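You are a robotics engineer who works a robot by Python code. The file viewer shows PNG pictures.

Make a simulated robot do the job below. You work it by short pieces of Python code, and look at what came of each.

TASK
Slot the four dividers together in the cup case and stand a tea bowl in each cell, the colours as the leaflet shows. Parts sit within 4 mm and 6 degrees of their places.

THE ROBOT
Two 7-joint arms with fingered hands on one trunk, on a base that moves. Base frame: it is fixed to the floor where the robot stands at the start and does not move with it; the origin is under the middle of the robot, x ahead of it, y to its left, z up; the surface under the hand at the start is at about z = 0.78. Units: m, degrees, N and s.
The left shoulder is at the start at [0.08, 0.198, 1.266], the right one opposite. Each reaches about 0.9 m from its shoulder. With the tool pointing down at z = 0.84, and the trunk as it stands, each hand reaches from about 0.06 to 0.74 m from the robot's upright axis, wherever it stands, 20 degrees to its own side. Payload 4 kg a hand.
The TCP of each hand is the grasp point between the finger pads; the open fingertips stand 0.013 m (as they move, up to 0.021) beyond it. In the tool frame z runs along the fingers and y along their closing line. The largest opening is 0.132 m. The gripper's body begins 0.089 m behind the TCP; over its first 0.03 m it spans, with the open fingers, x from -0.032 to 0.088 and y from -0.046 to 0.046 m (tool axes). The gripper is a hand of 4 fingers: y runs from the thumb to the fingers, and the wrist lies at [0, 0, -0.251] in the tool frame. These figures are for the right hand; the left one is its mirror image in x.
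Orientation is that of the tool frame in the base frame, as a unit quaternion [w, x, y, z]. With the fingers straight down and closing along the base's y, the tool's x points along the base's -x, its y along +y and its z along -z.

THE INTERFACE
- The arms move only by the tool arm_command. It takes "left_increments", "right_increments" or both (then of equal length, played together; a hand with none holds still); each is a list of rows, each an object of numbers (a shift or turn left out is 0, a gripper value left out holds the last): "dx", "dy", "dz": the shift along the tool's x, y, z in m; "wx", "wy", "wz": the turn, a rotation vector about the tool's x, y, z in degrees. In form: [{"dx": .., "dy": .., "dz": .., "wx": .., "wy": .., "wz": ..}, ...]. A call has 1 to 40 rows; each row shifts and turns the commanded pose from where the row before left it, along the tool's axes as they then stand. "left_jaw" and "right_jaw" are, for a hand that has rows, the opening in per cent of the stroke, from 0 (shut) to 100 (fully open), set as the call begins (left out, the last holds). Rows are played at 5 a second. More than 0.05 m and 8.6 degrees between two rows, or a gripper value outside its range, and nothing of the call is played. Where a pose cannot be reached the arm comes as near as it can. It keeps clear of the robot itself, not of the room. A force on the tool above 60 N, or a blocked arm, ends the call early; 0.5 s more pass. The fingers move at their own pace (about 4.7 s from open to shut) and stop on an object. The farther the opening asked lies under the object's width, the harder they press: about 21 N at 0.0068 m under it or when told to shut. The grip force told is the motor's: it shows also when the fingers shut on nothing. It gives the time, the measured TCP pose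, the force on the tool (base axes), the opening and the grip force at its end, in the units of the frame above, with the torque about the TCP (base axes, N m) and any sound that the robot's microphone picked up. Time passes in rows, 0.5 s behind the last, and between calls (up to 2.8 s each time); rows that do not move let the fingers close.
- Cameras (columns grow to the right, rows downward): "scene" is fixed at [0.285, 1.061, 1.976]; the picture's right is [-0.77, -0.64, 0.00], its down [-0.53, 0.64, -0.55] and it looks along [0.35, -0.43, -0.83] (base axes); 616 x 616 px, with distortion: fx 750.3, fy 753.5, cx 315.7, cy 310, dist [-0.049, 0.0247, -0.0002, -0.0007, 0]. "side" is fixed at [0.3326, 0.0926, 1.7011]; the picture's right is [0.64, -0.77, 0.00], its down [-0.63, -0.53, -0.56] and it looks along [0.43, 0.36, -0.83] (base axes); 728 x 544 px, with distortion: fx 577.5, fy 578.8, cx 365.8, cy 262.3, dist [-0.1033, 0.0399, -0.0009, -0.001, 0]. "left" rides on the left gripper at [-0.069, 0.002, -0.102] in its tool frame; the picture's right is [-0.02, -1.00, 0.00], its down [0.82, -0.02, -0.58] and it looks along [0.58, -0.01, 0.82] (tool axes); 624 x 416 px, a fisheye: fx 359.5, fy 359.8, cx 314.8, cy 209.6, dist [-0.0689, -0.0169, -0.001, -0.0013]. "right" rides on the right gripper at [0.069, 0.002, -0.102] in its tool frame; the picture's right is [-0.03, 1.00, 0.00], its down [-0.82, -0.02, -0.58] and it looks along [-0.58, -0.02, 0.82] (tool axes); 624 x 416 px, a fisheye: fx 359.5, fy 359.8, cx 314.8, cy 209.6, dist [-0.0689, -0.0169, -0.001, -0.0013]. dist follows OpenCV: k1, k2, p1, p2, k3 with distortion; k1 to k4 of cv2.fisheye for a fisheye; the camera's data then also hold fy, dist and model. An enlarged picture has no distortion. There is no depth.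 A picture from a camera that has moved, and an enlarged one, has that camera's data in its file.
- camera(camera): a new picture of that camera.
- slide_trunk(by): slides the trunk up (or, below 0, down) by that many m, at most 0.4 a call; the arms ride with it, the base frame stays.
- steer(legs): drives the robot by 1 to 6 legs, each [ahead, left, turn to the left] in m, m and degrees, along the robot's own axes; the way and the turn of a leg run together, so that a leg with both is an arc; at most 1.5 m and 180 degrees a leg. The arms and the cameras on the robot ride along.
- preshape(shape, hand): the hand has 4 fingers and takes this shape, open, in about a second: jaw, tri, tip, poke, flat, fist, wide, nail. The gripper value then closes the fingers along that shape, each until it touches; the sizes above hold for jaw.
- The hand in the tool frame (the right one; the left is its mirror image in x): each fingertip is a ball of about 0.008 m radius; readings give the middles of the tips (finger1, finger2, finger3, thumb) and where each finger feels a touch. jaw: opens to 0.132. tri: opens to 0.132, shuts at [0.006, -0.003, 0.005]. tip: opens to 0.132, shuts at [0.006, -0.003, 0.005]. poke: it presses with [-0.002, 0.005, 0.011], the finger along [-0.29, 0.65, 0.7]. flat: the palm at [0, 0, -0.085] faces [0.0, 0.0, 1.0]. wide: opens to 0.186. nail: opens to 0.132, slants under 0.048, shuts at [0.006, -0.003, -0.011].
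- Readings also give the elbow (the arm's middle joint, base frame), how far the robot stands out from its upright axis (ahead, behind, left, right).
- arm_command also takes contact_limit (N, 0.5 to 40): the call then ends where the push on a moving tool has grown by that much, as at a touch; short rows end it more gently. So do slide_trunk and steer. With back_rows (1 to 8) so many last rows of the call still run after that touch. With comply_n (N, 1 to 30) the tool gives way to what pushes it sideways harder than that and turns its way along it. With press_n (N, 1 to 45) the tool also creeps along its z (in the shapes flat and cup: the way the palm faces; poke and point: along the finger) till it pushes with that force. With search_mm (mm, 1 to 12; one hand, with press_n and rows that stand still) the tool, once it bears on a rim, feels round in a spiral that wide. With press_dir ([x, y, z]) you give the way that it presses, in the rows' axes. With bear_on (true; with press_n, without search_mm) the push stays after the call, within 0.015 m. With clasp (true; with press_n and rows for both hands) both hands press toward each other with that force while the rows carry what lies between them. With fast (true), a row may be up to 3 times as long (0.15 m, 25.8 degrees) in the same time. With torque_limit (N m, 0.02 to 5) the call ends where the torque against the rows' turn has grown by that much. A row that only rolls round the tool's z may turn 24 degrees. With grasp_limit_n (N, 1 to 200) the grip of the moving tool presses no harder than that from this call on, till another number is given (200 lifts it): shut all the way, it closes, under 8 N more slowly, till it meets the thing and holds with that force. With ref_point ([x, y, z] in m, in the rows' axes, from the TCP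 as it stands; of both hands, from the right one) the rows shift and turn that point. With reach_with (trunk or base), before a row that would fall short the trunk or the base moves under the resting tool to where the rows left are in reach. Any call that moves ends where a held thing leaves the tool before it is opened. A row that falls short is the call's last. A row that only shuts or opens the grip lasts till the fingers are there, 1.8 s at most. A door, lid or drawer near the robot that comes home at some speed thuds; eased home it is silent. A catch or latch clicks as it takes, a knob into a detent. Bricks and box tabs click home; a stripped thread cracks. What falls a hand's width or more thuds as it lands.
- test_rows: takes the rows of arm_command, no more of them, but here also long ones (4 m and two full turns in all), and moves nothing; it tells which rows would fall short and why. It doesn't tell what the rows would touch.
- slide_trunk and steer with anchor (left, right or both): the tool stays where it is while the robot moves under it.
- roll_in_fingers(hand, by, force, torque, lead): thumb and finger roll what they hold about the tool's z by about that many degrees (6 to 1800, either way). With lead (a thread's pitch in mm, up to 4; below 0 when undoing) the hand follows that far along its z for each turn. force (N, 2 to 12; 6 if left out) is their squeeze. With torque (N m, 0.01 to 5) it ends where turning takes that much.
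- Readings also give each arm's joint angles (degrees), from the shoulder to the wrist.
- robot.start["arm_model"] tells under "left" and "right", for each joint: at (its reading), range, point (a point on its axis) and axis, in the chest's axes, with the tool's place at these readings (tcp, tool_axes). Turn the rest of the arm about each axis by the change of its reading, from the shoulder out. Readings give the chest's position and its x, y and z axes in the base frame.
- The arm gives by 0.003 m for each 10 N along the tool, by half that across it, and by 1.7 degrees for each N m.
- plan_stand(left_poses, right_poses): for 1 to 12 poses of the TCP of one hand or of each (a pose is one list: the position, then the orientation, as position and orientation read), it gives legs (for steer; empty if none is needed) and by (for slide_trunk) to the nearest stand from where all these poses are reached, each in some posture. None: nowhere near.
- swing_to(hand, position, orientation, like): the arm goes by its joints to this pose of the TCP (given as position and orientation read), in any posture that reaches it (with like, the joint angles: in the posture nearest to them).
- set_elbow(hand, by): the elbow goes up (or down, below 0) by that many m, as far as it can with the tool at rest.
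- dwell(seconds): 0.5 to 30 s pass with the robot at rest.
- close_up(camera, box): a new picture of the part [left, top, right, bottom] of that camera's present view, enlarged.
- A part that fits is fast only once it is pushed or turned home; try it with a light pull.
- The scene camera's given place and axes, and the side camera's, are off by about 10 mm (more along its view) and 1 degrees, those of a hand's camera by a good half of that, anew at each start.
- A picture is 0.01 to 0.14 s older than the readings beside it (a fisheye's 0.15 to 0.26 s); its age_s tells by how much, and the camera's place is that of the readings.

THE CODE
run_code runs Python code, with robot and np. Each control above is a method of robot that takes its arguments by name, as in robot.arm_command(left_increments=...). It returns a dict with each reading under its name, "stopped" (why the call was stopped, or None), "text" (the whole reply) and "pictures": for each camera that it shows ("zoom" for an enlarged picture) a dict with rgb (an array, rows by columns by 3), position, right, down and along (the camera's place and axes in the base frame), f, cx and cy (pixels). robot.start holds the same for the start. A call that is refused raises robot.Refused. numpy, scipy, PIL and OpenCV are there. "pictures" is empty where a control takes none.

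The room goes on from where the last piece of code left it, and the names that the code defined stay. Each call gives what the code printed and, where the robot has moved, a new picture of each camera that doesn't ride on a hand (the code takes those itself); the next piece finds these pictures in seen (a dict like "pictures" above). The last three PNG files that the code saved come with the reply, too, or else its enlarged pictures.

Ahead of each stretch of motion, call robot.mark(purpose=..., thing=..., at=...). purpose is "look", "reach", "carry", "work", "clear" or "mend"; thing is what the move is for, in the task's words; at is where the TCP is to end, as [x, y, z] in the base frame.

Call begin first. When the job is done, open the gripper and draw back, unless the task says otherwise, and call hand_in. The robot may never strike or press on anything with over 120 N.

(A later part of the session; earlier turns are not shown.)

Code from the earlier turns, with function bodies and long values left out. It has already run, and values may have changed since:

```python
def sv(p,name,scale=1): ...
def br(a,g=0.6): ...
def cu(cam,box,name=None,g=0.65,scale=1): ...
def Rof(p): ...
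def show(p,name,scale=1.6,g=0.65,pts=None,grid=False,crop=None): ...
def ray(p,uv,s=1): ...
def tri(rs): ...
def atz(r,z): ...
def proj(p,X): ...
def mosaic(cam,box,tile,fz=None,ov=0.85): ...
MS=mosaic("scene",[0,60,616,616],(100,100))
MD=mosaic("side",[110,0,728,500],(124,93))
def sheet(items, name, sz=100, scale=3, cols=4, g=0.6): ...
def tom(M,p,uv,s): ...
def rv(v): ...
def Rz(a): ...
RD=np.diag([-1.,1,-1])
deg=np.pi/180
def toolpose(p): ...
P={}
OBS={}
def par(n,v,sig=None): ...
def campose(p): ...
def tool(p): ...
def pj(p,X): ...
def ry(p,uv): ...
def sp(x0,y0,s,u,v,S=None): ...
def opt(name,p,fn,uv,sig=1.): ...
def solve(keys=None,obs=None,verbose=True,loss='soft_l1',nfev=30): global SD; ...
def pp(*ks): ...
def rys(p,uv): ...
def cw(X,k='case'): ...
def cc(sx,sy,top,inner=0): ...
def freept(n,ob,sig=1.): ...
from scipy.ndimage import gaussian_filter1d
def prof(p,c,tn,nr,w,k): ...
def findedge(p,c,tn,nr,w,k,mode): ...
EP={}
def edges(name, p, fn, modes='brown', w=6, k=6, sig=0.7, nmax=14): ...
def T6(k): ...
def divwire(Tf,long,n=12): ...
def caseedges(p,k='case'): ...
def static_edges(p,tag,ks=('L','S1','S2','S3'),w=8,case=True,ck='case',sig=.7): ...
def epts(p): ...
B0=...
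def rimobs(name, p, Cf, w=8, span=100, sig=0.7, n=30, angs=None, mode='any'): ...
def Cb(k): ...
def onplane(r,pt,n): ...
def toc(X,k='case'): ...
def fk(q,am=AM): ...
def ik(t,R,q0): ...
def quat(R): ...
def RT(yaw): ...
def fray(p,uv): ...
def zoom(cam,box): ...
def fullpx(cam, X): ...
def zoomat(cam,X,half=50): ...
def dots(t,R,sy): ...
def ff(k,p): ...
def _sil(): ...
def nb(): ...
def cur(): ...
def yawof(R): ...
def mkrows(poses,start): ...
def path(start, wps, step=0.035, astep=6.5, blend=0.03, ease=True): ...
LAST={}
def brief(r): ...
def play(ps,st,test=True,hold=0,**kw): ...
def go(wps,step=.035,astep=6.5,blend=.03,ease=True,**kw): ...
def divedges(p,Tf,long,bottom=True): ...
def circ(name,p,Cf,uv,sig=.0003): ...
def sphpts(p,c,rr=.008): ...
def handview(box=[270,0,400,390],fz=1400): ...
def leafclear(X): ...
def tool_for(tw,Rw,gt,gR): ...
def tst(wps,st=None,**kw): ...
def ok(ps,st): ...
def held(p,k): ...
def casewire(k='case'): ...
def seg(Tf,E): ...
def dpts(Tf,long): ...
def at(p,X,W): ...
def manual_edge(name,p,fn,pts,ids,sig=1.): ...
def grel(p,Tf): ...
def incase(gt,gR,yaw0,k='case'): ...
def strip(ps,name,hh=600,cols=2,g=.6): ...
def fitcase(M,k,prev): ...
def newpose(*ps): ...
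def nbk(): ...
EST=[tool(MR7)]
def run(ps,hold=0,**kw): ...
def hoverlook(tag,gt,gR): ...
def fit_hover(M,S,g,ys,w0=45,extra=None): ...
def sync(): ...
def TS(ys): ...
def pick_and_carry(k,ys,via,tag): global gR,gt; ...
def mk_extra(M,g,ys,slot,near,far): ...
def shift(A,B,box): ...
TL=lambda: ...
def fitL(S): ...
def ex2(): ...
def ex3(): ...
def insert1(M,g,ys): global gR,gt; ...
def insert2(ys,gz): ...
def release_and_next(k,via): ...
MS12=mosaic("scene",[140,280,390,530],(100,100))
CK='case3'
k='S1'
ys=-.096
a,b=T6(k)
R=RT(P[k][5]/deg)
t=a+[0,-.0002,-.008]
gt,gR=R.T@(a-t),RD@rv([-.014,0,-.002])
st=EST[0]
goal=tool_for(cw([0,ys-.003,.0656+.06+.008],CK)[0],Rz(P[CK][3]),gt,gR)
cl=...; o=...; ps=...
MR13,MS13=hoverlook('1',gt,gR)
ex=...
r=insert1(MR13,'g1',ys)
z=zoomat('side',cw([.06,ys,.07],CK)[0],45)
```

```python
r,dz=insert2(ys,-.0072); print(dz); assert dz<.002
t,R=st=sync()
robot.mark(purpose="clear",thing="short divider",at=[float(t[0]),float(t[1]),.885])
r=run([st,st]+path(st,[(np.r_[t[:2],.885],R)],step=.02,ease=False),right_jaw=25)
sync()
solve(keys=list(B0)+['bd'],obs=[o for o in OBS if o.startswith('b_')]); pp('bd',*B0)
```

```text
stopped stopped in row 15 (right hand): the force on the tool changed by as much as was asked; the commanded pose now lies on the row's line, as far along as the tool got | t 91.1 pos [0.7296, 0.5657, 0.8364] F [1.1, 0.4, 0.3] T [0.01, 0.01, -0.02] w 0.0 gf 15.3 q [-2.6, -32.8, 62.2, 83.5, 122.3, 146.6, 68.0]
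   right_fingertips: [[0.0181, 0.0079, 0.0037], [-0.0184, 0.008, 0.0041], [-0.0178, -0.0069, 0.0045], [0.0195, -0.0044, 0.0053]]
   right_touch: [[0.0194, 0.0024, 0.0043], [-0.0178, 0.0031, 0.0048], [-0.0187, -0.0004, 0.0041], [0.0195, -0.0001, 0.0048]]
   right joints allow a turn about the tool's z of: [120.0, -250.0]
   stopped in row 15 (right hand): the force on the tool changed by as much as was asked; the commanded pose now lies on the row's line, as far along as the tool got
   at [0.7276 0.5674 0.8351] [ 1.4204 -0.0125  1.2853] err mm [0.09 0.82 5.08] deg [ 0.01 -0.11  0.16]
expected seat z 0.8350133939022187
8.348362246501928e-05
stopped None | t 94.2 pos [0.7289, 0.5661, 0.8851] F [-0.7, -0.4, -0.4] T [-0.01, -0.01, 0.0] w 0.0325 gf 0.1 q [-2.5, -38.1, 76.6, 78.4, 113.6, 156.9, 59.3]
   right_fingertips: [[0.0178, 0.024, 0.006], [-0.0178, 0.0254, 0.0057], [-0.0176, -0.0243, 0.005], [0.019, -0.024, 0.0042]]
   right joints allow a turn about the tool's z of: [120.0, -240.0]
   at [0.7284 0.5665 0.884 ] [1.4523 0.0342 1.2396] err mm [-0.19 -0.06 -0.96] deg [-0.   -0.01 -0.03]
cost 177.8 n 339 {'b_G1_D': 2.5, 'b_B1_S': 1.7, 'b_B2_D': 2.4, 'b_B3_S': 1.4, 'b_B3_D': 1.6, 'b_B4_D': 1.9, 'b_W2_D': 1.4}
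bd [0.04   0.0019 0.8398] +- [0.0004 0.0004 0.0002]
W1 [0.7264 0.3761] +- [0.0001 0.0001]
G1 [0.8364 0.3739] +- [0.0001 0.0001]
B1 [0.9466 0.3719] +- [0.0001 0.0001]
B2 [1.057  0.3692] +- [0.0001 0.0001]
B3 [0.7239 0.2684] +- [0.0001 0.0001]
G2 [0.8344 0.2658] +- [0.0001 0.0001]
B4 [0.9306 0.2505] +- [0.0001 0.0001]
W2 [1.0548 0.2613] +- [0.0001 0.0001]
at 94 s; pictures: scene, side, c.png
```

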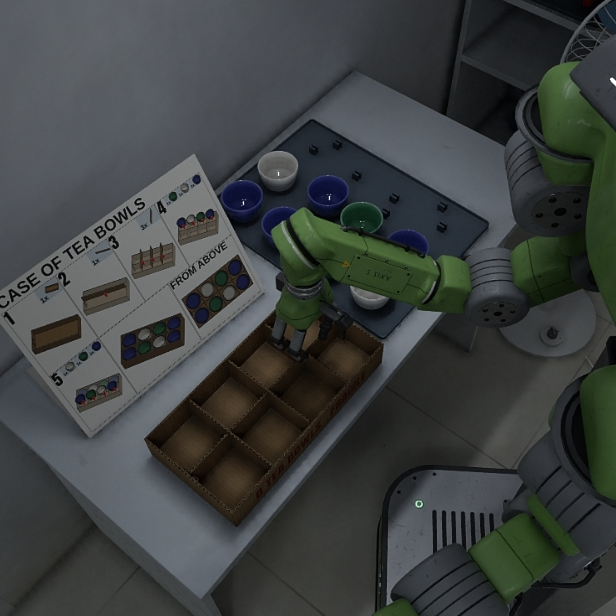

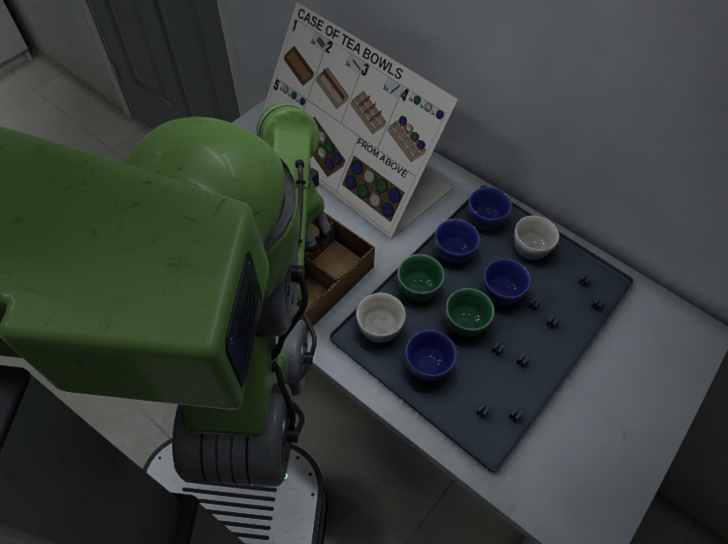

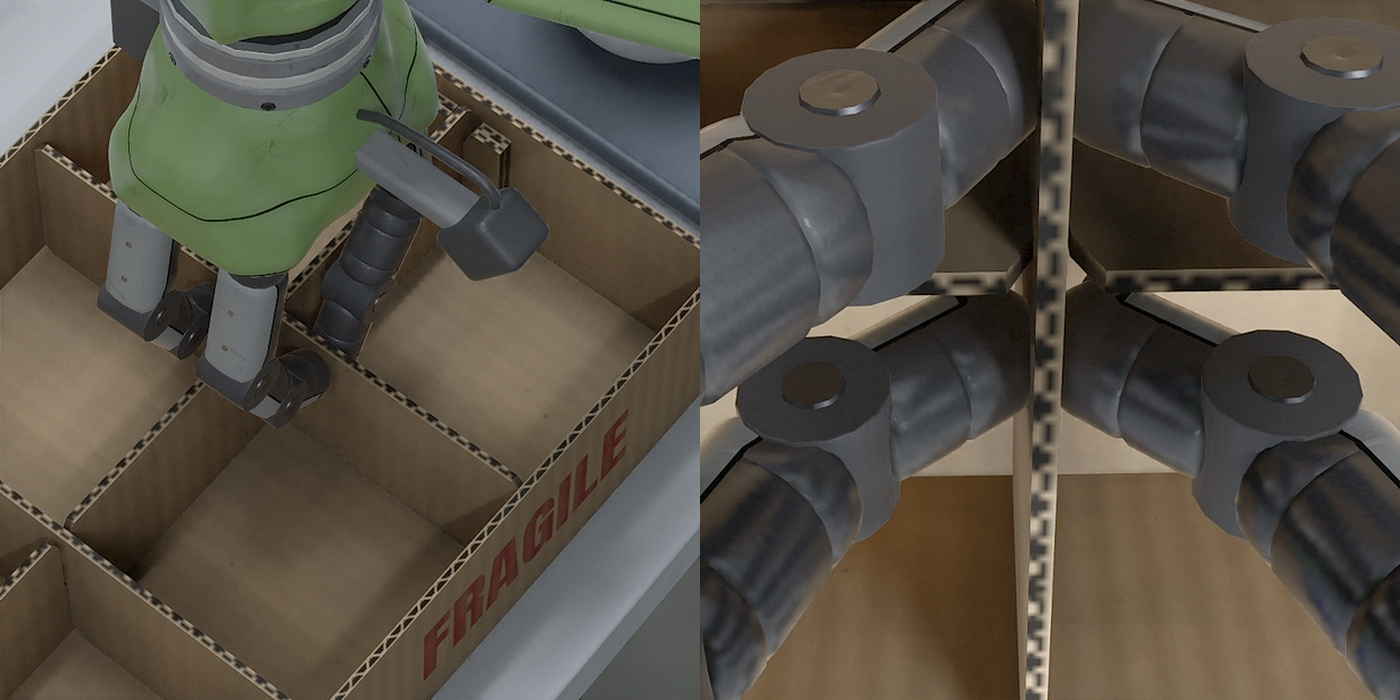

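```python
robot.mark(purpose="reach",thing="blue tea bowl",at=[float(P['B1'][0]),float(P['B1'][1]),.835])
r=robot.preshape(shape="tip",hand="right"); LAST['r']=r; brief(r)
h=robot.camera(camera="right")['pictures']['right']; show(h,'a.png',2)
z=zoomat('scene',EST[0][0]+[0,0,.02],60); show(z,'b.png',1.5)
```

```text
stopped None | t 95.1 pos [0.729, 0.5661, 0.8852] F [0.6, 0.4, 0.4] T [-0.01, 0.01, -0.02] w 0.1249 gf 0.1 q [-2.5, -38.1, 76.6, 78.4, 113.6, 156.9, 59.3]
   right_fingertips: [[0.0183, 0.0733, 0.0054], [-0.018, 0.0718, 0.0065], [-0.0182, -0.0731, 0.0064], [0.0186, -0.0735, 0.006]]
at 95 s; pictures: scene, side, a.png, b.png
```

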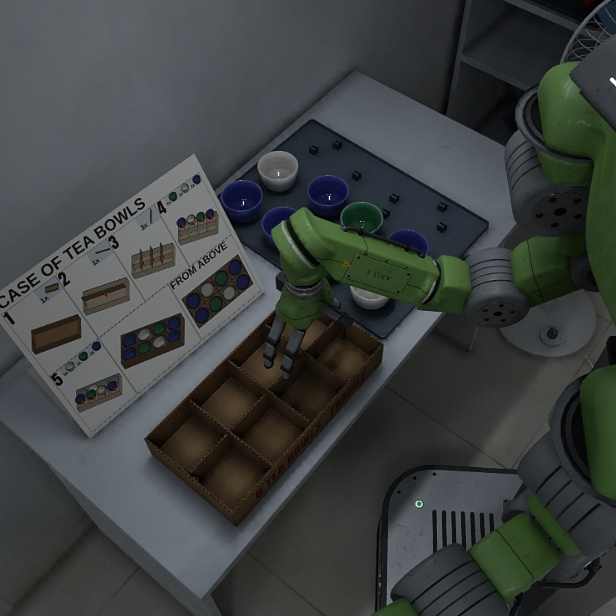

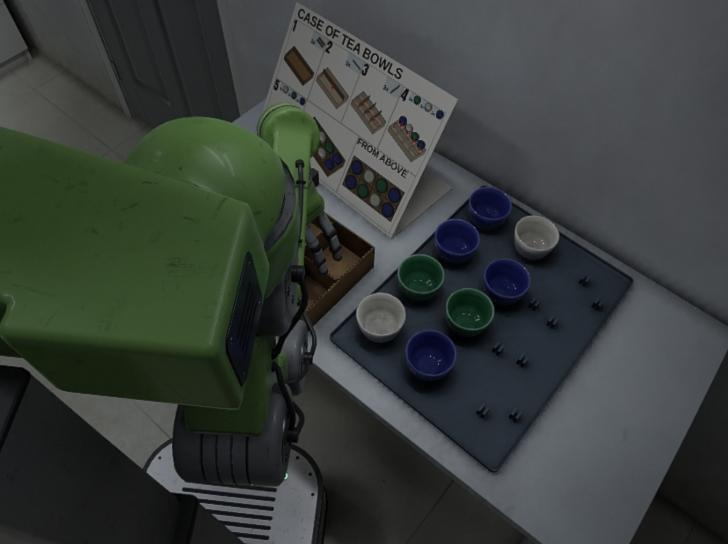

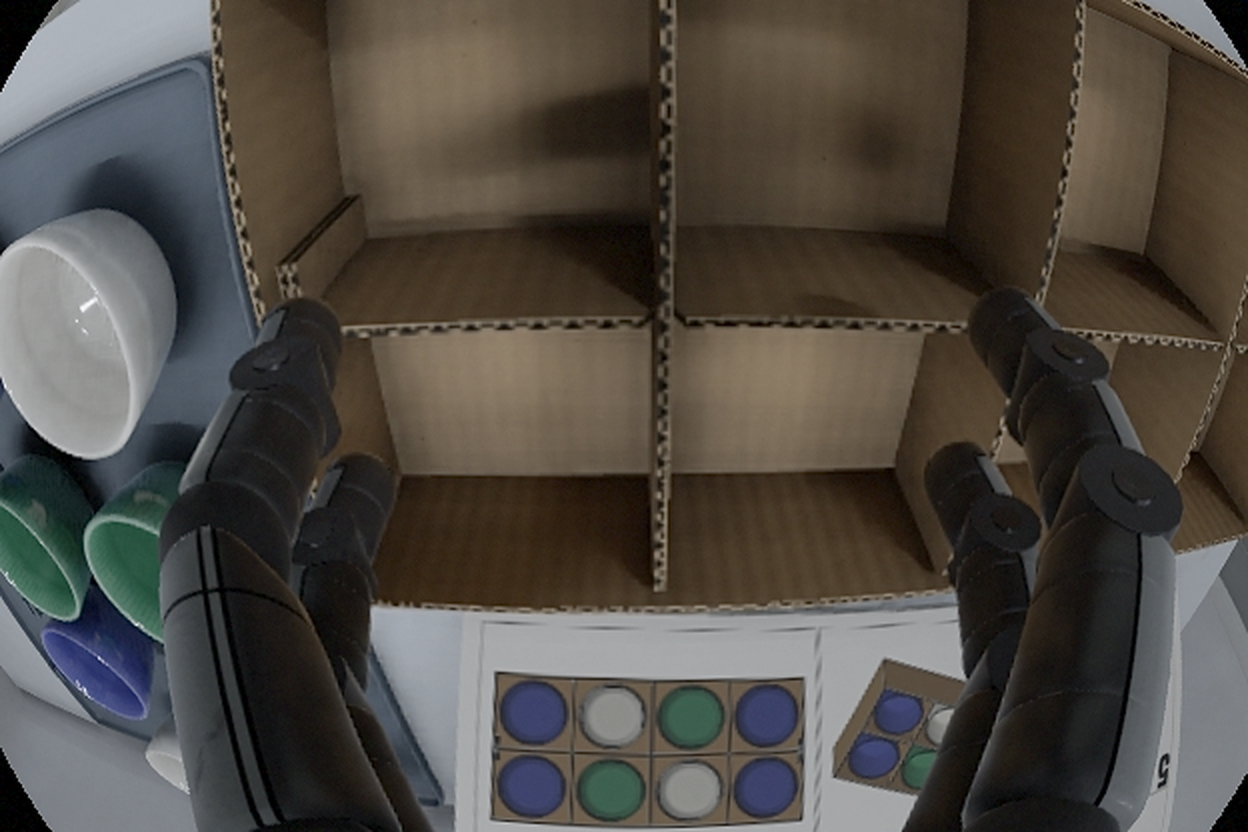

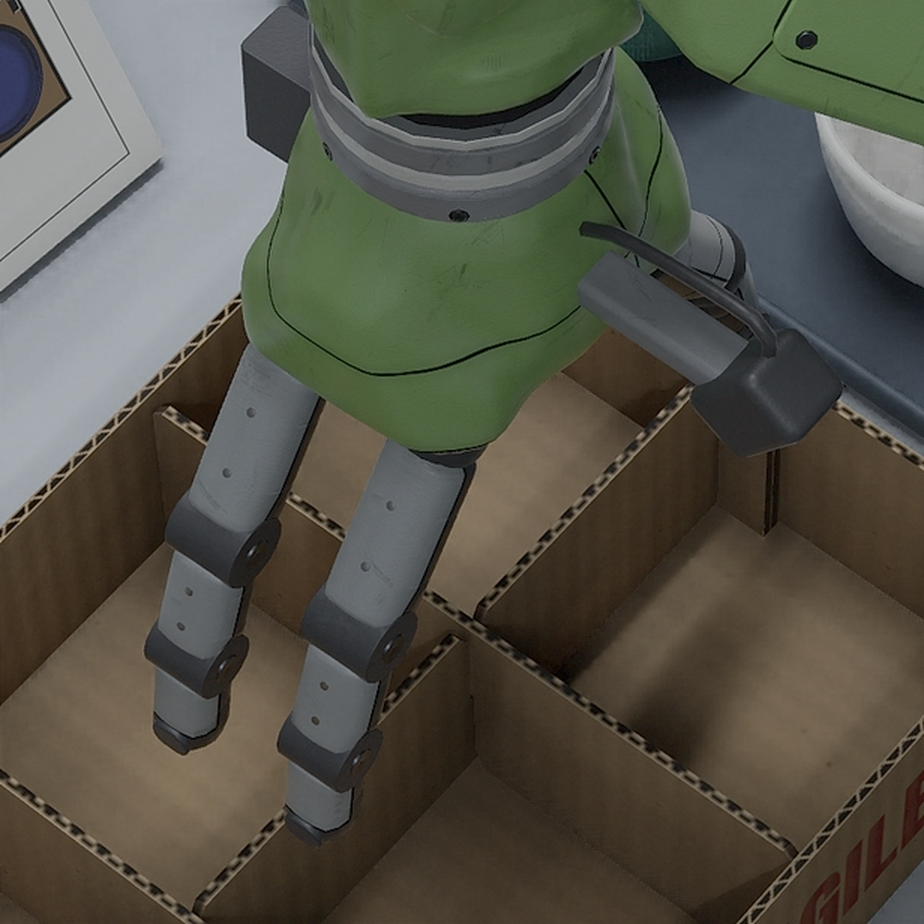

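```python
def handpts(t,R,op=.1):
    y=op/2+.018; X=[]
    for sx in(-.028,.028):
        for sy in(-1,1): X+=[[sx,sy*y,.012],[sx,sy*(y+.005),-.02],[sx,sy*.07,-.05],[sx*1.2,sy*.048,-.09],[sx*1.3,sy*.05,-.13]]
    X+=[[.09,sy*.016,z] for sy in(-1,1) for z in(-.09,-.13)]+[[-.065,sy*.016,z] for sy in(-1,1) for z in(-.125,-.175)]
    X+=[[.058*np.cos(a),.058*np.sin(a),z] for a in np.arange(0,6.28,.5) for z in(-.18,-.21,-.25,-.3)]
    return t+np.array(X)@R.T
onTray=set(B0)
def pickclear(k,yaw,op=.094):
    R=RT(yaw); c=np.r_[P[k],0]; out=1
    for x in(0,-.0365):
        for s in(-1,1):
            q=(c+R@[x,s*(op/2+.008+.002),0])[:2]
            for o in onTray-{k}: out=min(out,np.linalg.norm(q-P[o])-.042-.008)
    return out
for k in('B2','G1','W2','B1','B4','W1','G2','B3'):
    print(k,{y:round(pickclear(k,y)*1000) for y in range(0,181,10)}); onTray.discard(k)
onTray=set(B0)
GX=.0185
def bowl_tcp(xy,yaw,z): R=RT(yaw); return np.r_[xy,z]-R@[GX,0,0],R
goal=bowl_tcp(P['B2'],45,.868)
st=sync(); ps=path(st,[([.87,.385,.885],RT(30)),(goal[0]+[-.03,0,.014],goal[1]),goal],step=.04,blend=.02)
print(len(ps),min(leafclear(handpts(a,b,.11)) for a,b in ps),handpts(*goal)[:,0].max(),ok(ps,st))
```

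```text
B2 {0: 1, 10: 3, 20: 9, 30: 16, 40: 25, 50: 25, 60: 16, 70: 9, 80: 5, 90: 4, 100: 3, 110: -4, 120: -7, 130: -5, 140: 1, 150: 11, 160: 7, 170: 2, 180: 1}
G1 {0: 1, 10: 3, 20: 9, 30: 8, 40: -1, 50: -6, 60: -7, 70: -3, 80: 4, 90: 3, 100: 3, 110: -4, 120: -8, 130: -6, 140: 1, 150: 10, 160: 7, 170: 3, 180: 1}
W2 {0: 71, 10: 62, 20: 56, 30: 51, 40: 48, 50: 43, 60: 34, 70: 27, 80: 21, 90: 18, 100: 18, 110: 13, 120: 8, 130: 7, 140: 10, 150: 17, 160: 27, 170: 38, 180: 40}
B1 {0: 16, 10: 20, 20: 27, 30: 35, 40: 44, 50: 54, 60: 64, 70: 73, 80: 79, 90: 70, 100: 61, 110: 55, 120: 49, 130: 39, 140: 30, 150: 23, 160: 18, 170: 16, 180: 16}
B4 {0: 55, 10: 46, 20: 36, 30: 26, 40: 16, 50: 7, 60: -1, 70: -7, 80: -10, 90: -8, 100: -15, 110: -20, 120: -19, 130: -12, 140: -2, 150: 9, 160: 21, 170: 32, 180: 23}
W1 {0: 1, 10: 3, 20: 8, 30: 16, 40: 25, 50: 35, 60: 45, 70: 55, 80: 63, 90: 71, 100: 62, 110: 52, 120: 42, 130: 32, 140: 23, 150: 14, 160: 7, 170: 2, 180: 1}
G2 {0: 73, 10: 64, 20: 54, 30: 44, 40: 34, 50: 25, 60: 16, 70: 9, 80: 5, 90: 4, 100: 3, 110: -4, 120: -7, 130: -5, 140: 1, 150: 11, 160: 22, 170: 33, 180: 42}
B3 {0: 1000, 10: 1000, 20: 1000, 30: 1000, 40: 1000, 50: 1000, 60: 1000, 70: 1000, 80: 1000, 90: 1000, 100: 1000, 110: 1000, 120: 1000, 130: 1000, 140: 1000, 150: 1000, 160: 1000, 170: 1000, 180: 1000}
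13 0.011806293561151926 1.1415229587072453 True
at 95 s; pictures: scene, side
```

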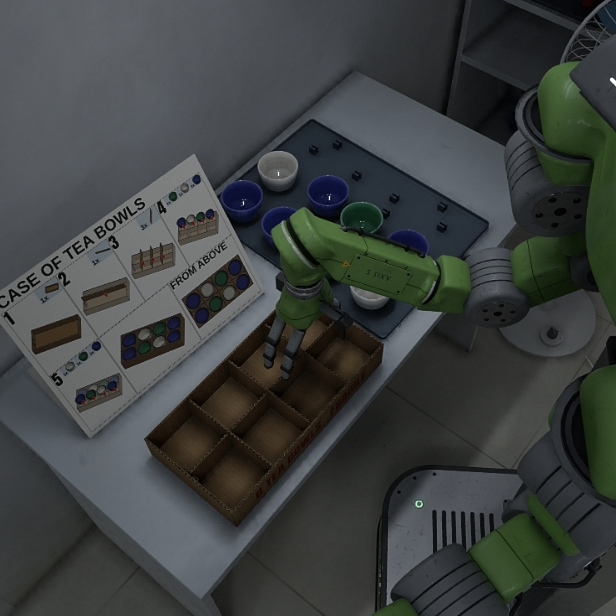

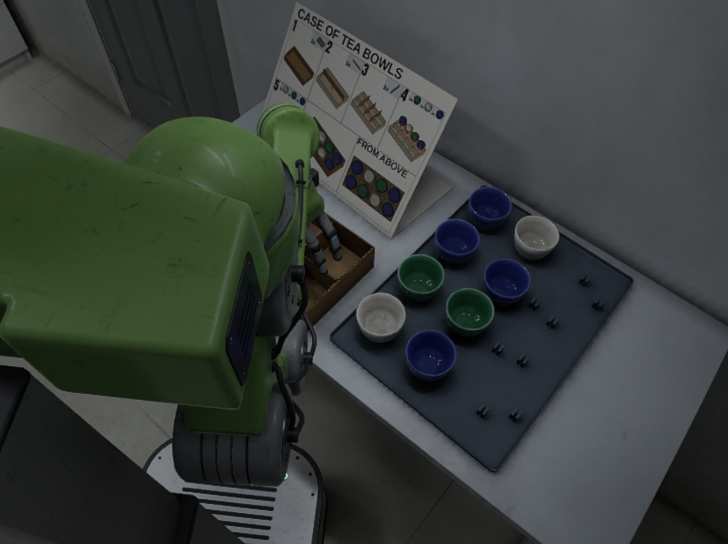

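```python
print('leaf BR',tri([ry(MS,(491/.3,430/.3)),ry(MD,(490/.3,423/.3))]),'stand',atz(ry(MD,(593/.3,341/.3)),.781))
onTray=set(B0)
for k in('B1','G1','W2','B2','B4','W1','G2','B3'):
    print(k,{y:(round(pickclear(k,y)*1000),round(leafclear(handpts(*bowl_tcp(P[k],y,.87),.094))*1000),round((1.15-handpts(*bowl_tcp(P[k],y,.87),.094)[:,0].max())*1000)) for y in(20,25,45,60,65,70,90,110,115,120,135,150,155,170)}); onTray.discard(k)
onTray=set(B0)
```

```text
leaf BR (array([0.8978, 0.4889, 0.7798]), [0.0015840138011775629, 0.0015840138011776967]) stand [1.0838 0.4708 0.781 ]
B1 {20: (18, 18, 119), 25: (13, 17, 121), 45: (-4, 21, 121), 60: (-7, 33, 120), 65: (-5, 34, 120), 70: (-2, 34, 122), 90: (3, 47, 133), 110: (-4, 32, 134), 115: (-6, 28, 136), 120: (-7, 25, 138), 135: (-3, 18, 142), 150: (10, 19, 134), 155: (15, 22, 132), 170: (16, 33, 130)}
G1 {20: (9, 70, 230), 25: (12, 75, 231), 45: (29, 98, 231), 60: (16, 91, 230), 65: (12, 84, 230), 70: (9, 78, 232), 90: (3, 58, 244), 110: (-4, 55, 245), 115: (-6, 58, 246), 120: (-8, 61, 248), 135: (-3, 69, 252), 150: (10, 67, 244), 155: (11, 68, 242), 170: (3, 75, 240)}
W2 {20: (-6, 129, 11), 25: (-9, 128, 13), 45: (-5, 128, 13), 60: (8, 130, 11), 65: (14, 128, 12), 70: (19, 127, 13), 90: (18, 127, 25), 110: (13, 127, 26), 115: (10, 128, 28), 120: (6, 130, 30), 135: (-6, 128, 33), 150: (-9, 127, 25), 155: (-8, 128, 24), 170: (2, 134, 22)}
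B2 {20: (110, 21, 9), 25: (115, 20, 11), 45: (131, 20, 11), 60: (116, 23, 9), 65: (111, 20, 10), 70: (106, 19, 11), 90: (87, 19, 23), 110: (73, 19, 24), 115: (70, 20, 26), 120: (69, 23, 28), 135: (66, 20, 31), 150: (60, 19, 23), 155: (58, 20, 21), 170: (56, 26, 20)}
B4 {20: (36, 140, 135), 25: (31, 138, 137), 45: (11, 141, 137), 60: (-1, 147, 135), 65: (-5, 146, 136), 70: (-7, 147, 138), 90: (-8, 147, 149), 110: (-20, 154, 150), 115: (-20, 150, 152), 120: (-19, 146, 154), 135: (-8, 139, 157), 150: (9, 138, 149), 155: (15, 140, 148), 170: (32, 150, 146)}
W1 {20: (8, 163, 340), 25: (12, 168, 341), 45: (30, 152, 341), 60: (45, 138, 340), 65: (50, 135, 341), 70: (55, 133, 342), 90: (71, 131, 354), 110: (52, 143, 355), 115: (47, 144, 356), 120: (42, 143, 358), 135: (27, 144, 362), 150: (14, 150, 354), 155: (10, 153, 352), 170: (2, 165, 350)}
G2 {20: (54, 143, 232), 25: (49, 144, 233), 45: (30, 156, 233), 60: (16, 171, 232), 65: (13, 172, 233), 70: (9, 172, 234), 90: (4, 161, 246), 110: (-4, 146, 247), 115: (-6, 144, 248), 120: (-7, 143, 250), 135: (-2, 144, 254), 150: (11, 153, 246), 155: (16, 157, 244), 170: (33, 156, 242)}
B3 {20: (1000, 201, 342), 25: (1000, 205, 344), 45: (1000, 224, 344), 60: (1000, 220, 342), 65: (1000, 215, 343), 70: (1000, 210, 344), 90: (1000, 196, 356), 110: (1000, 193, 357), 115: (1000, 194, 359), 120: (1000, 196, 361), 135: (1000, 206, 364), 150: (1000, 205, 356), 155: (1000, 206, 354), 170: (1000, 210, 353)}
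at 95 s; pictures: none, as the robot has not moved
```

```python
r=robot.preshape(shape="jaw",hand="right"); LAST['r']=r
goal=bowl_tcp(P['B1'],21,.868)
robot.mark(purpose="reach",thing="blue tea bowl",at=[float(goal[0][0]),float(goal[0][1]),.84])
st=sync(); ps=path(st,[([.875,.385,.884],RT(17)),goal],step=.035,blend=.025)
cl=min(leafclear(handpts(a,b,.10)) for a,b in ps); print(len(ps),cl,min(leafclear(handpts(a,b,.132)) for a,b in ps[:7])); assert cl>.012
r=run(ps,hold=3,right_jaw=71)
MR14=handview([90,0,570,390],fz=1000); t,R=tool(MR14)
def ring(c,R=np.eye(3),r=.042,n=40): return c+np.array([[r*np.cos(a),r*np.sin(a),0] for a in np.linspace(0,2*np.pi,n,endpoint=False)])@R.T
tips=t+np.array(r['right_fingertips'])@R.T
show(MR14,'a.png',.6,pts=np.concatenate([pj(MR14,ring(*Cb(k)())) for k in('B1','B2')]+[sphpts(MR14,c) for c in tips]))
MS14=mosaic("scene",[140,280,390,530],(100,100)); fitcase(MS14,'case4',CK); CK='case4'
show(MS14,'b.png',.85,pts=pj(MS14,np.concatenate([divwire(TS(y-.001),False,6) for y in(-.096,0,.096)]+[divwire(TL,True)])))
```

```text
11 0.01444142688112888 0.06497895371930247
stopped None | t 99.2 pos [0.9639, 0.3771, 0.8676] F [0.1, -0.5, 0.0] T [-0.02, -0.02, -0.01] w 0.0935 gf 0.0 q [33.9, 5.4, 59.9, 40.6, 129.8, 134.8, 20.4]
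   right_mean force: [0.52, -0.02, -0.16]
   right_fingertips: [[0.0179, 0.0558, 0.0057], [-0.0177, 0.054, 0.0054], [-0.0172, -0.0549, 0.005], [0.0189, -0.0558, 0.0049]]
   right joints allow a turn about the tool's z of: [170.0, -200.0]
   at [0.9623 0.3756 0.8671] [ 0.0889  0.2485 20.6553] err mm [-1.55 -2.99 -0.9 ] deg [-0.01  0.26 -0.34]
case4 [ 0.7278  0.6654  0.7792 -0.0041] moved mm [ 0.0472  0.0176 -0.0008  0.1072] rms 0.7463917281904694 71
at 99 s; pictures: scene, side, a.png, b.png
```

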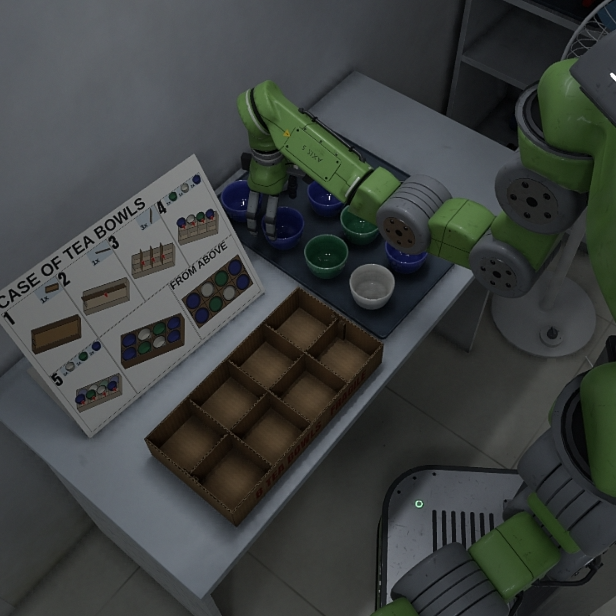

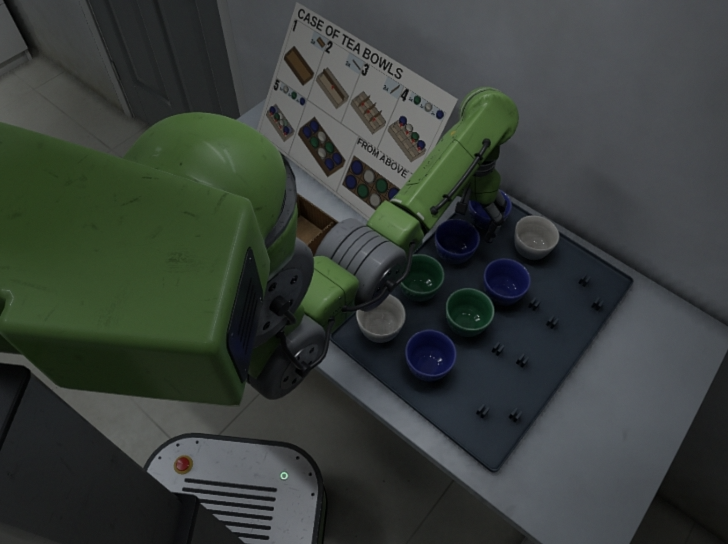

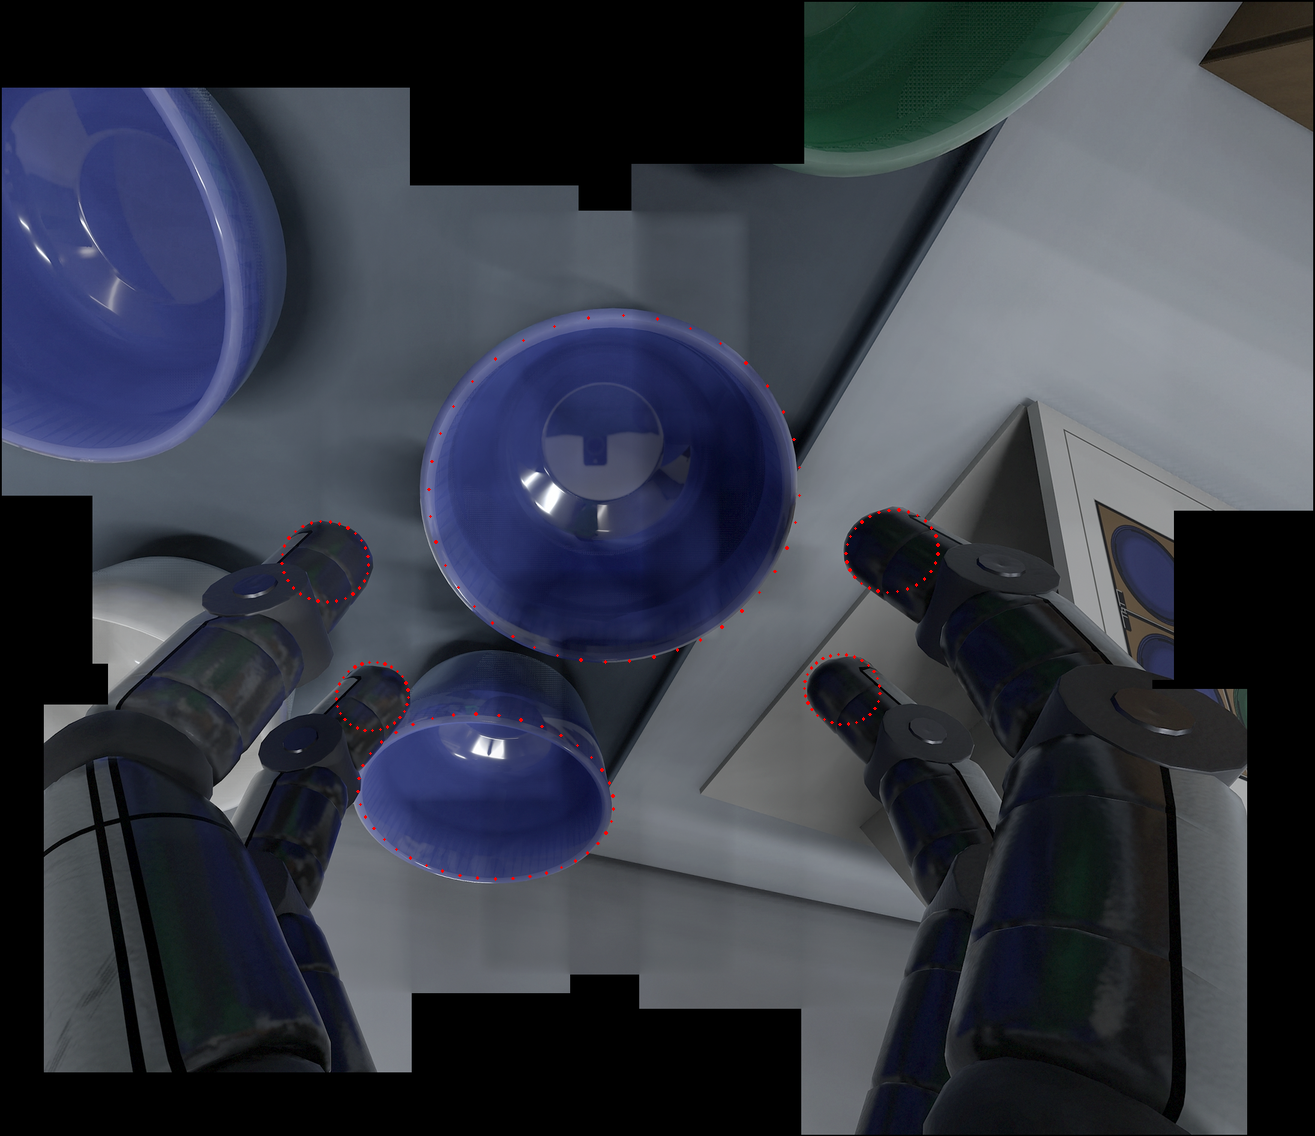

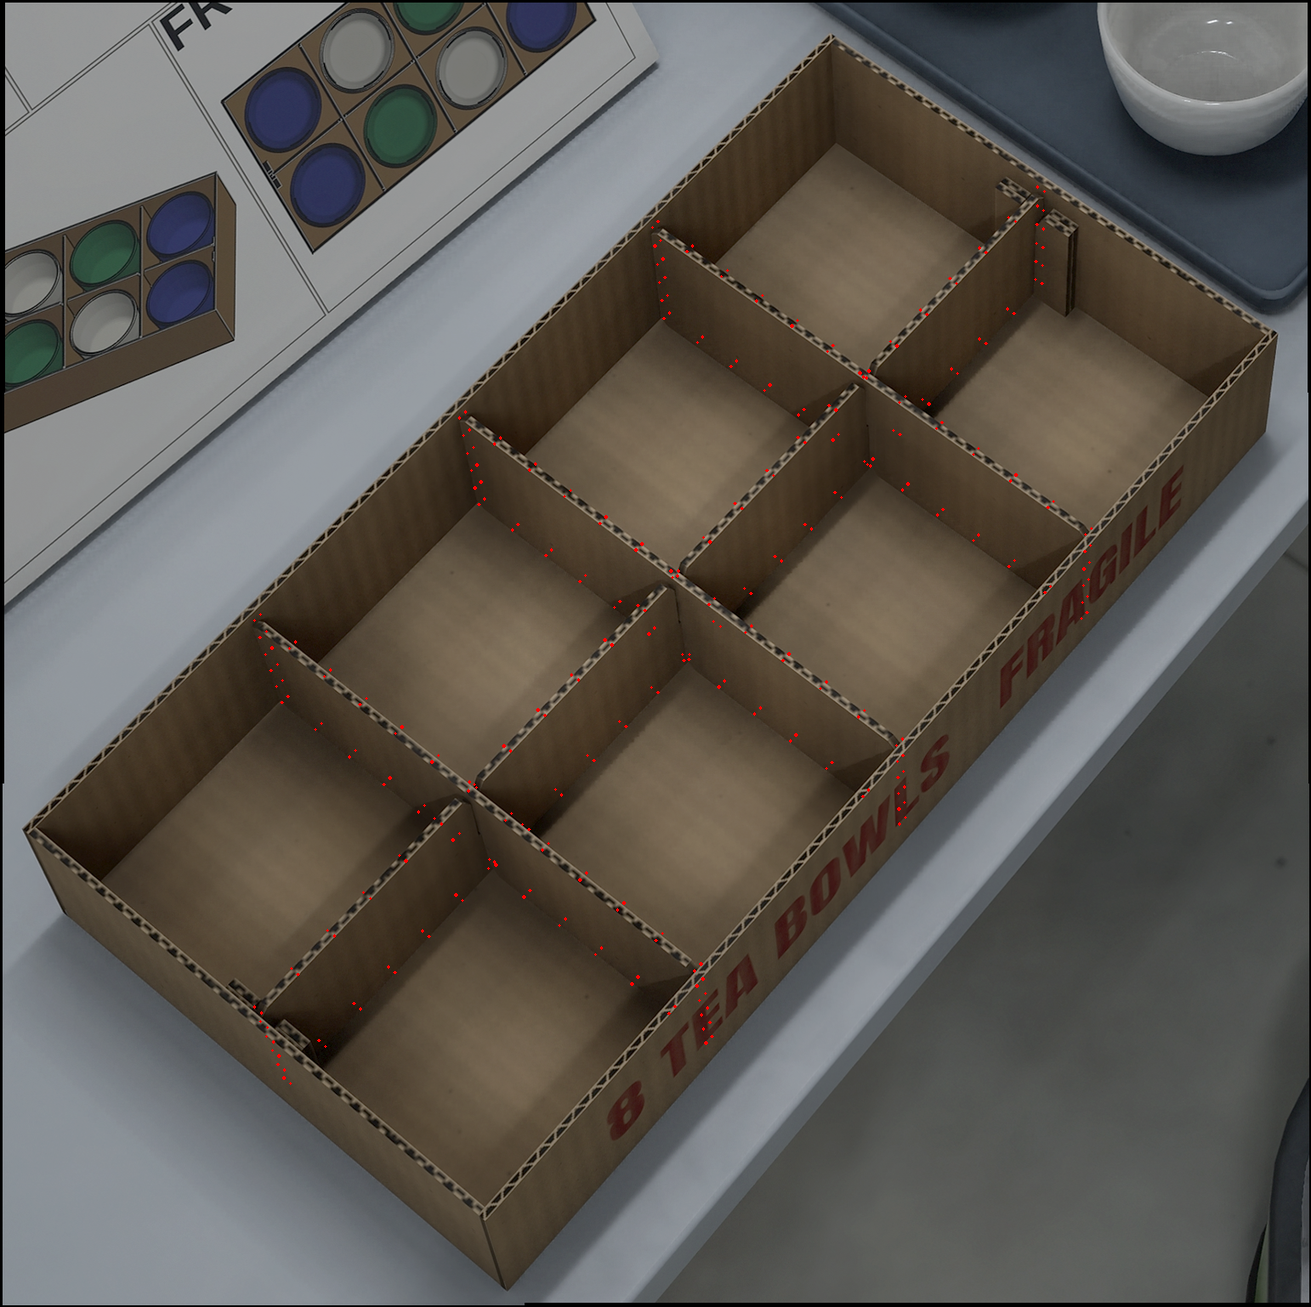

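```python
t,R=tool(MR14)
for n,q,x in(('th d',(254,585),.0284),('f1 d',(998,564),.0284),('f3 d',(302,738),-.0086),('f2 d',(927,730),-.0086)):
    print(n,(onplane(ry(MR14,sp(0,0,.6,*q)),t+R@[x,0,0],R[:,0])-t)@R)
ALL=np.linspace(0,2*np.pi,48,endpoint=False)
def fit_on_bowls(M,k,others=()):
    for w in(22,8,5):
        n=[rimobs('t_b',M,Cb(k),w=w,angs=ALL,sig=1.5)]+[rimobs('t_'+o,M,Cb(o),w=w,span=75,n=16,sig=2.5) for o in others]
        solve(keys=[M['pose']],obs=[o for o in OBS if o.startswith('t_')],verbose=w==5)
    for o in list(OBS):
        if o.startswith('t_'): del OBS[o]
    print(n); pp(M['pose']); t,R=EST[0]=tool(M); print('tool',t,yawof(R),'bowl in tool',(Cb(k)()[0]-t)@R*1000)
fit_on_bowls(MR14,'B1',['B2','B4'])
show(MR14,'a.png',1,crop=[450,450,1650,1550],pts=epts(MR14))
```

```text
th d [ 0.0284 -0.0561 -0.0193]
f1 d [ 0.0284  0.0597 -0.0179]
f3 d [-0.0086 -0.0608 -0.0166]
f2 d [-0.0086  0.0607 -0.0167]
cost 45.5 n 69 {'t_b': 1.6}
[45, 16, 2]
p15 [0.     0.001  0.0002 0.0049 0.0048 0.002 ] +- [0.0001 0.0002 0.0002 0.0035 0.0019 0.002 ]
tool [0.9623 0.3765 0.8673] [ 0.45    0.4031 20.7714] bowl in tool [16.1709  1.069  27.6226]
at 99 s; pictures: a.png
```

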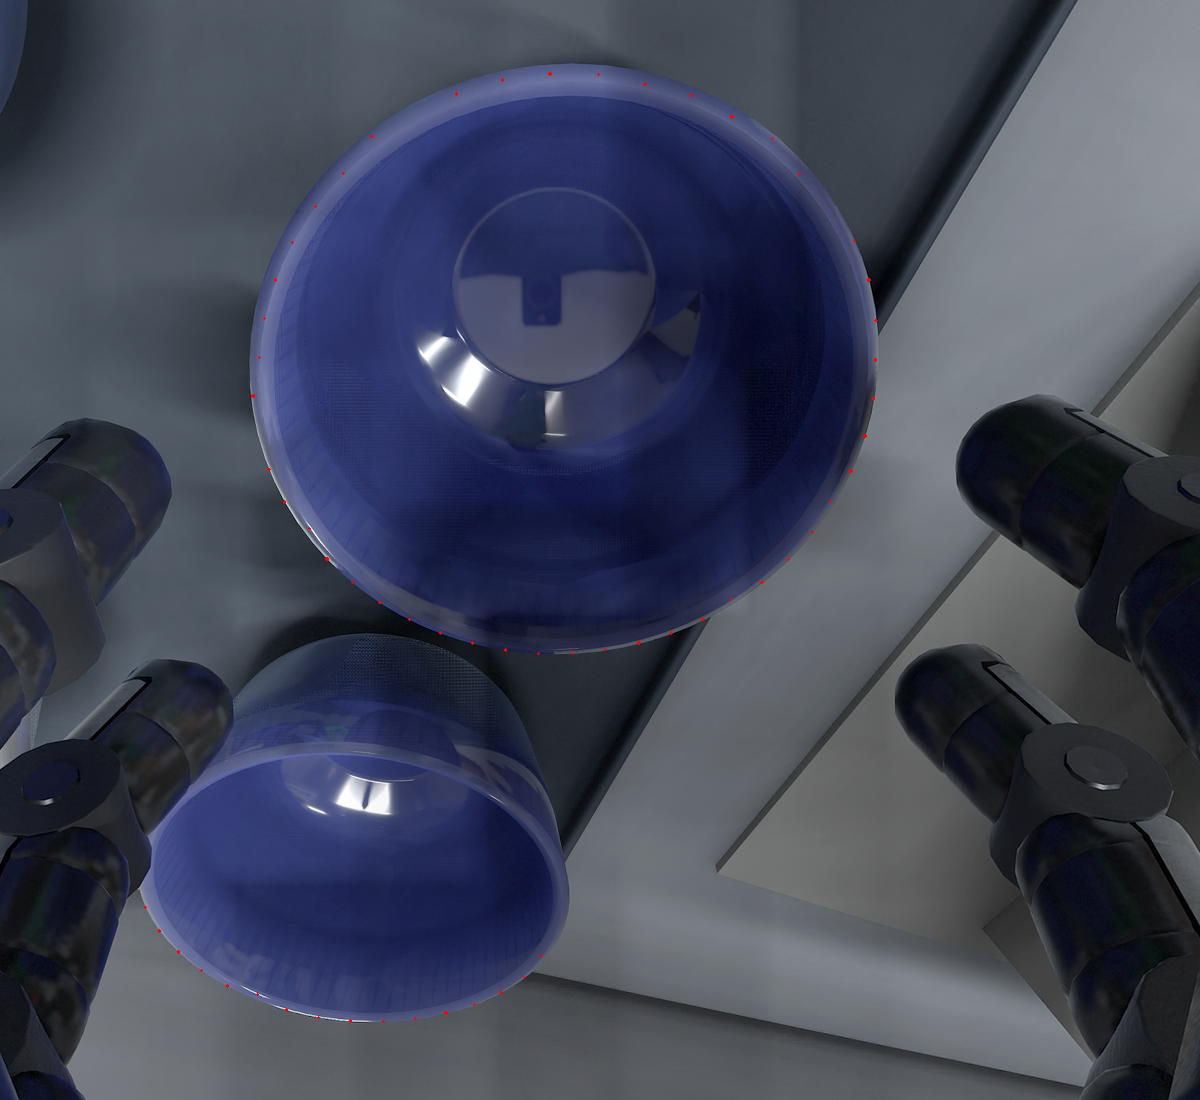

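```python
k14=MR14['pose']; P[k14]=np.zeros(6); bd0=P['bd'].copy()
par('bx',np.r_[P['B1'],P['bd'][2]+.002])
Cx=lambda:(P['bx'],np.eye(3))
for w in(22,10,5):
    n=rimobs('t_b',MR14,Cx,w=w,angs=ALL,sig=1.5); solve(keys=['bx'],obs=['t_b'])
pp('bx'); print(P['B1'],P['bd'],OBS['t_b']().round(1))
show(MR14,'a.png',1,crop=[650,450,1400,1150],pts=EP['t_b'][1])
zz=zoomat('side',np.r_[P['G2'],.82],45); show(zz,'b.png',2,pts=np.r_[pj(zz,ring(*Cb('G2')(),r=.042)),pj(zz,ring(*Cb('G2')(),r=.038))],crop=[180,80,560,440])
del OBS['t_b']
```

```text
cost 175.0 n 51 {'t_b': 4.4}
cost 79.3 n 49 {'t_b': 2.4}
cost 52.6 n 50 {'t_b': 1.9}
bx [0.9476 0.3707 0.8386] +- [0.0001 0.0001 0.0002]
[0.9466 0.3719] [0.04   0.0019 0.8398] [-0.1 -0.3 -0.3 -0.4 -0.5 -0.4 -0.1 -2.4 -2.1  0.7  1.1 -1.9 -1.8  2.5  3.3  3.9  3.4 -0.9 -0.7 -0.7 -0.5 -0.5 -0.4 -0.4 -0.5 -0.6  3.4  3.7  3.8  3.6 -0.5
 -0.7 -0.9 -1.  -1.1 -1.3 -1.4 -1.4  3.7  3.   2.6 -2.2  1.6  1.   0.7  0.3  0.1]
at 99 s; pictures: a.png, b.png
```

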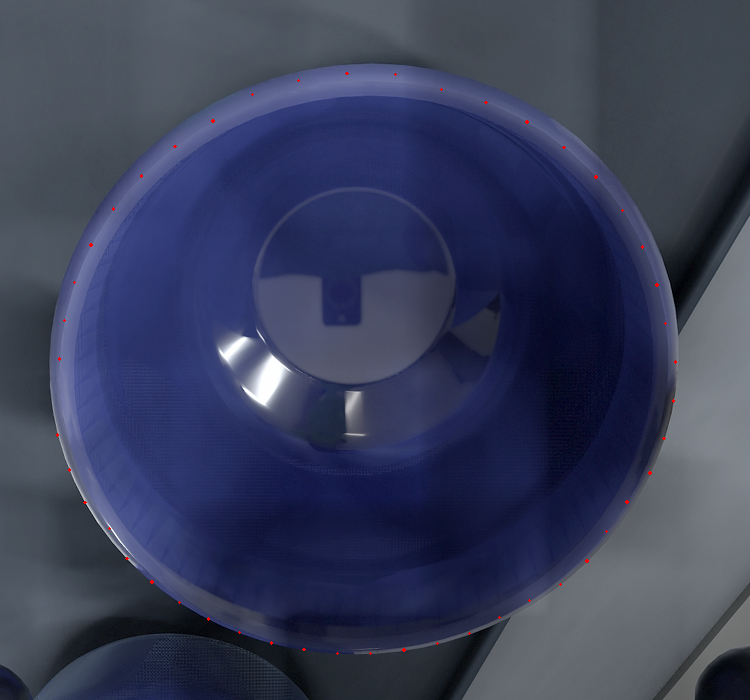

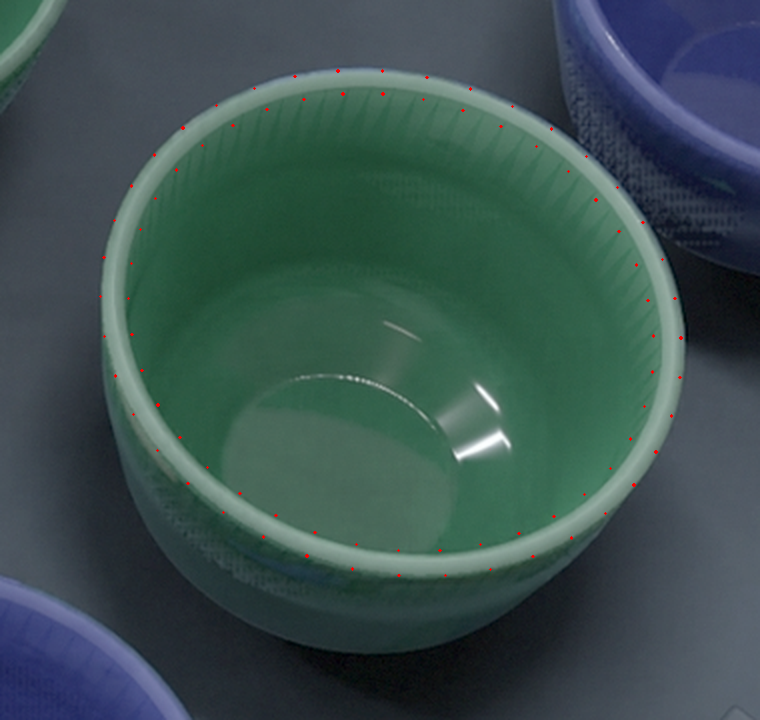

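```python
s,v=prof(MR14,np.array([1020.,520]),np.array([1.,0]),np.array([0,-1.]),14,2); print(np.c_[s,v][::3].round(0).tolist())
_fe=findedge
def findedge(p,c,tn,nr,w,k,mode):
    if mode not in('B','G','W'): return _fe(p,c,tn,nr,w,k,mode)
    s,v=prof(p,c,tn,nr,w,k+2)
    if v is None: return None
    sig={'B':v[:,2]-v[:,1],'G':v[:,1]-(v[:,0]+v[:,2])/2,'W':v[:,2]*.5+v[:,0]*.5}[mode]
    gm=-gaussian_filter1d(sig,1.8,order=1); i=12+int(np.argmax(gm[12:-12]))
    if gm[i]<.7 or gm[i]<gm[i-1] or gm[i]<gm[i+1]: return None
    den=gm[i-1]-2*gm[i]+gm[i+1]; o=0 if den==0 else .5*(gm[i-1]-gm[i+1])/den
    return c+nr*(s[i]+.5*o)
for w in(22,10,5):
    n=rimobs('t_b',MR14,Cx,w=w,angs=ALL,sig=1.5,mode='B'); solve(keys=['bx'],obs=['t_b'])
pp('bx'); print(P['B1'],P['bd'],OBS['t_b']().round(1))
show(MR14,'a.png',1,crop=[650,450,1400,1150],pts=EP['t_b'][1]); del OBS['t_b']
```

```text
[[-20.0, 51.0, 57.0, 107.0], [-18.0, 52.0, 58.0, 108.0], [-17.0, 53.0, 60.0, 110.0], [-16.0, 57.0, 63.0, 113.0], [-14.0, 60.0, 66.0, 114.0], [-12.0, 61.0, 67.0, 114.0], [-11.0, 65.0, 71.0, 119.0], [-10.0, 69.0, 76.0, 125.0], [-8.0, 66.0, 73.0, 121.0], [-6.0, 64.0, 70.0, 119.0], [-5.0, 62.0, 69.0, 116.0], [-4.0, 57.0, 64.0, 112.0], [-2.0, 52.0, 60.0, 107.0], [-0.0, 50.0, 57.0, 102.0], [1.0, 48.0, 56.0, 100.0], [2.0, 46.0, 53.0, 96.0], [4.0, 43.0, 51.0, 92.0], [6.0, 43.0, 52.0, 89.0], [7.0, 30.0, 37.0, 59.0], [8.0, 23.0, 29.0, 38.0], [10.0, 26.0, 31.0, 39.0], [12.0, 27.0, 33.0, 40.0], [13.0, 29.0, 35.0, 42.0], [14.0, 31.0, 37.0, 45.0], [16.0, 32.0, 39.0, 46.0], [18.0, 34.0, 41.0, 49.0], [19.0, 34.0, 41.0, 49.0]]
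cost 34.7 n 51 {'t_b': 1.5}
cost 33.8 n 51 {'t_b': 1.5}
cost 17.7 n 49 {}
bx [0.9457 0.3699 0.8405] +- [0.0001 0.0001 0.0001]
[0.9466 0.3719] [0.04   0.0019 0.8398] [ 1.3  1.2  1.2 -0.3 -0.9 -0.6 -0.8 -0.8 -0.9 -0.8 -1.  -0.6 -0.4 -0.5 -0.2 -0.2  1.2  1.1  1.   0.9  0.7  0.5  0.3  0.2 -0.1 -0.2 -0.4 -0.5 -0.4 -0.5 -0.5
 -0.4 -0.1 -0.   0.1  0.2  0.3  0.4  0.3 -0.  -3.5 -3.4  1.3  1.3  1.3  1.3]
at 99 s; pictures: a.png
```

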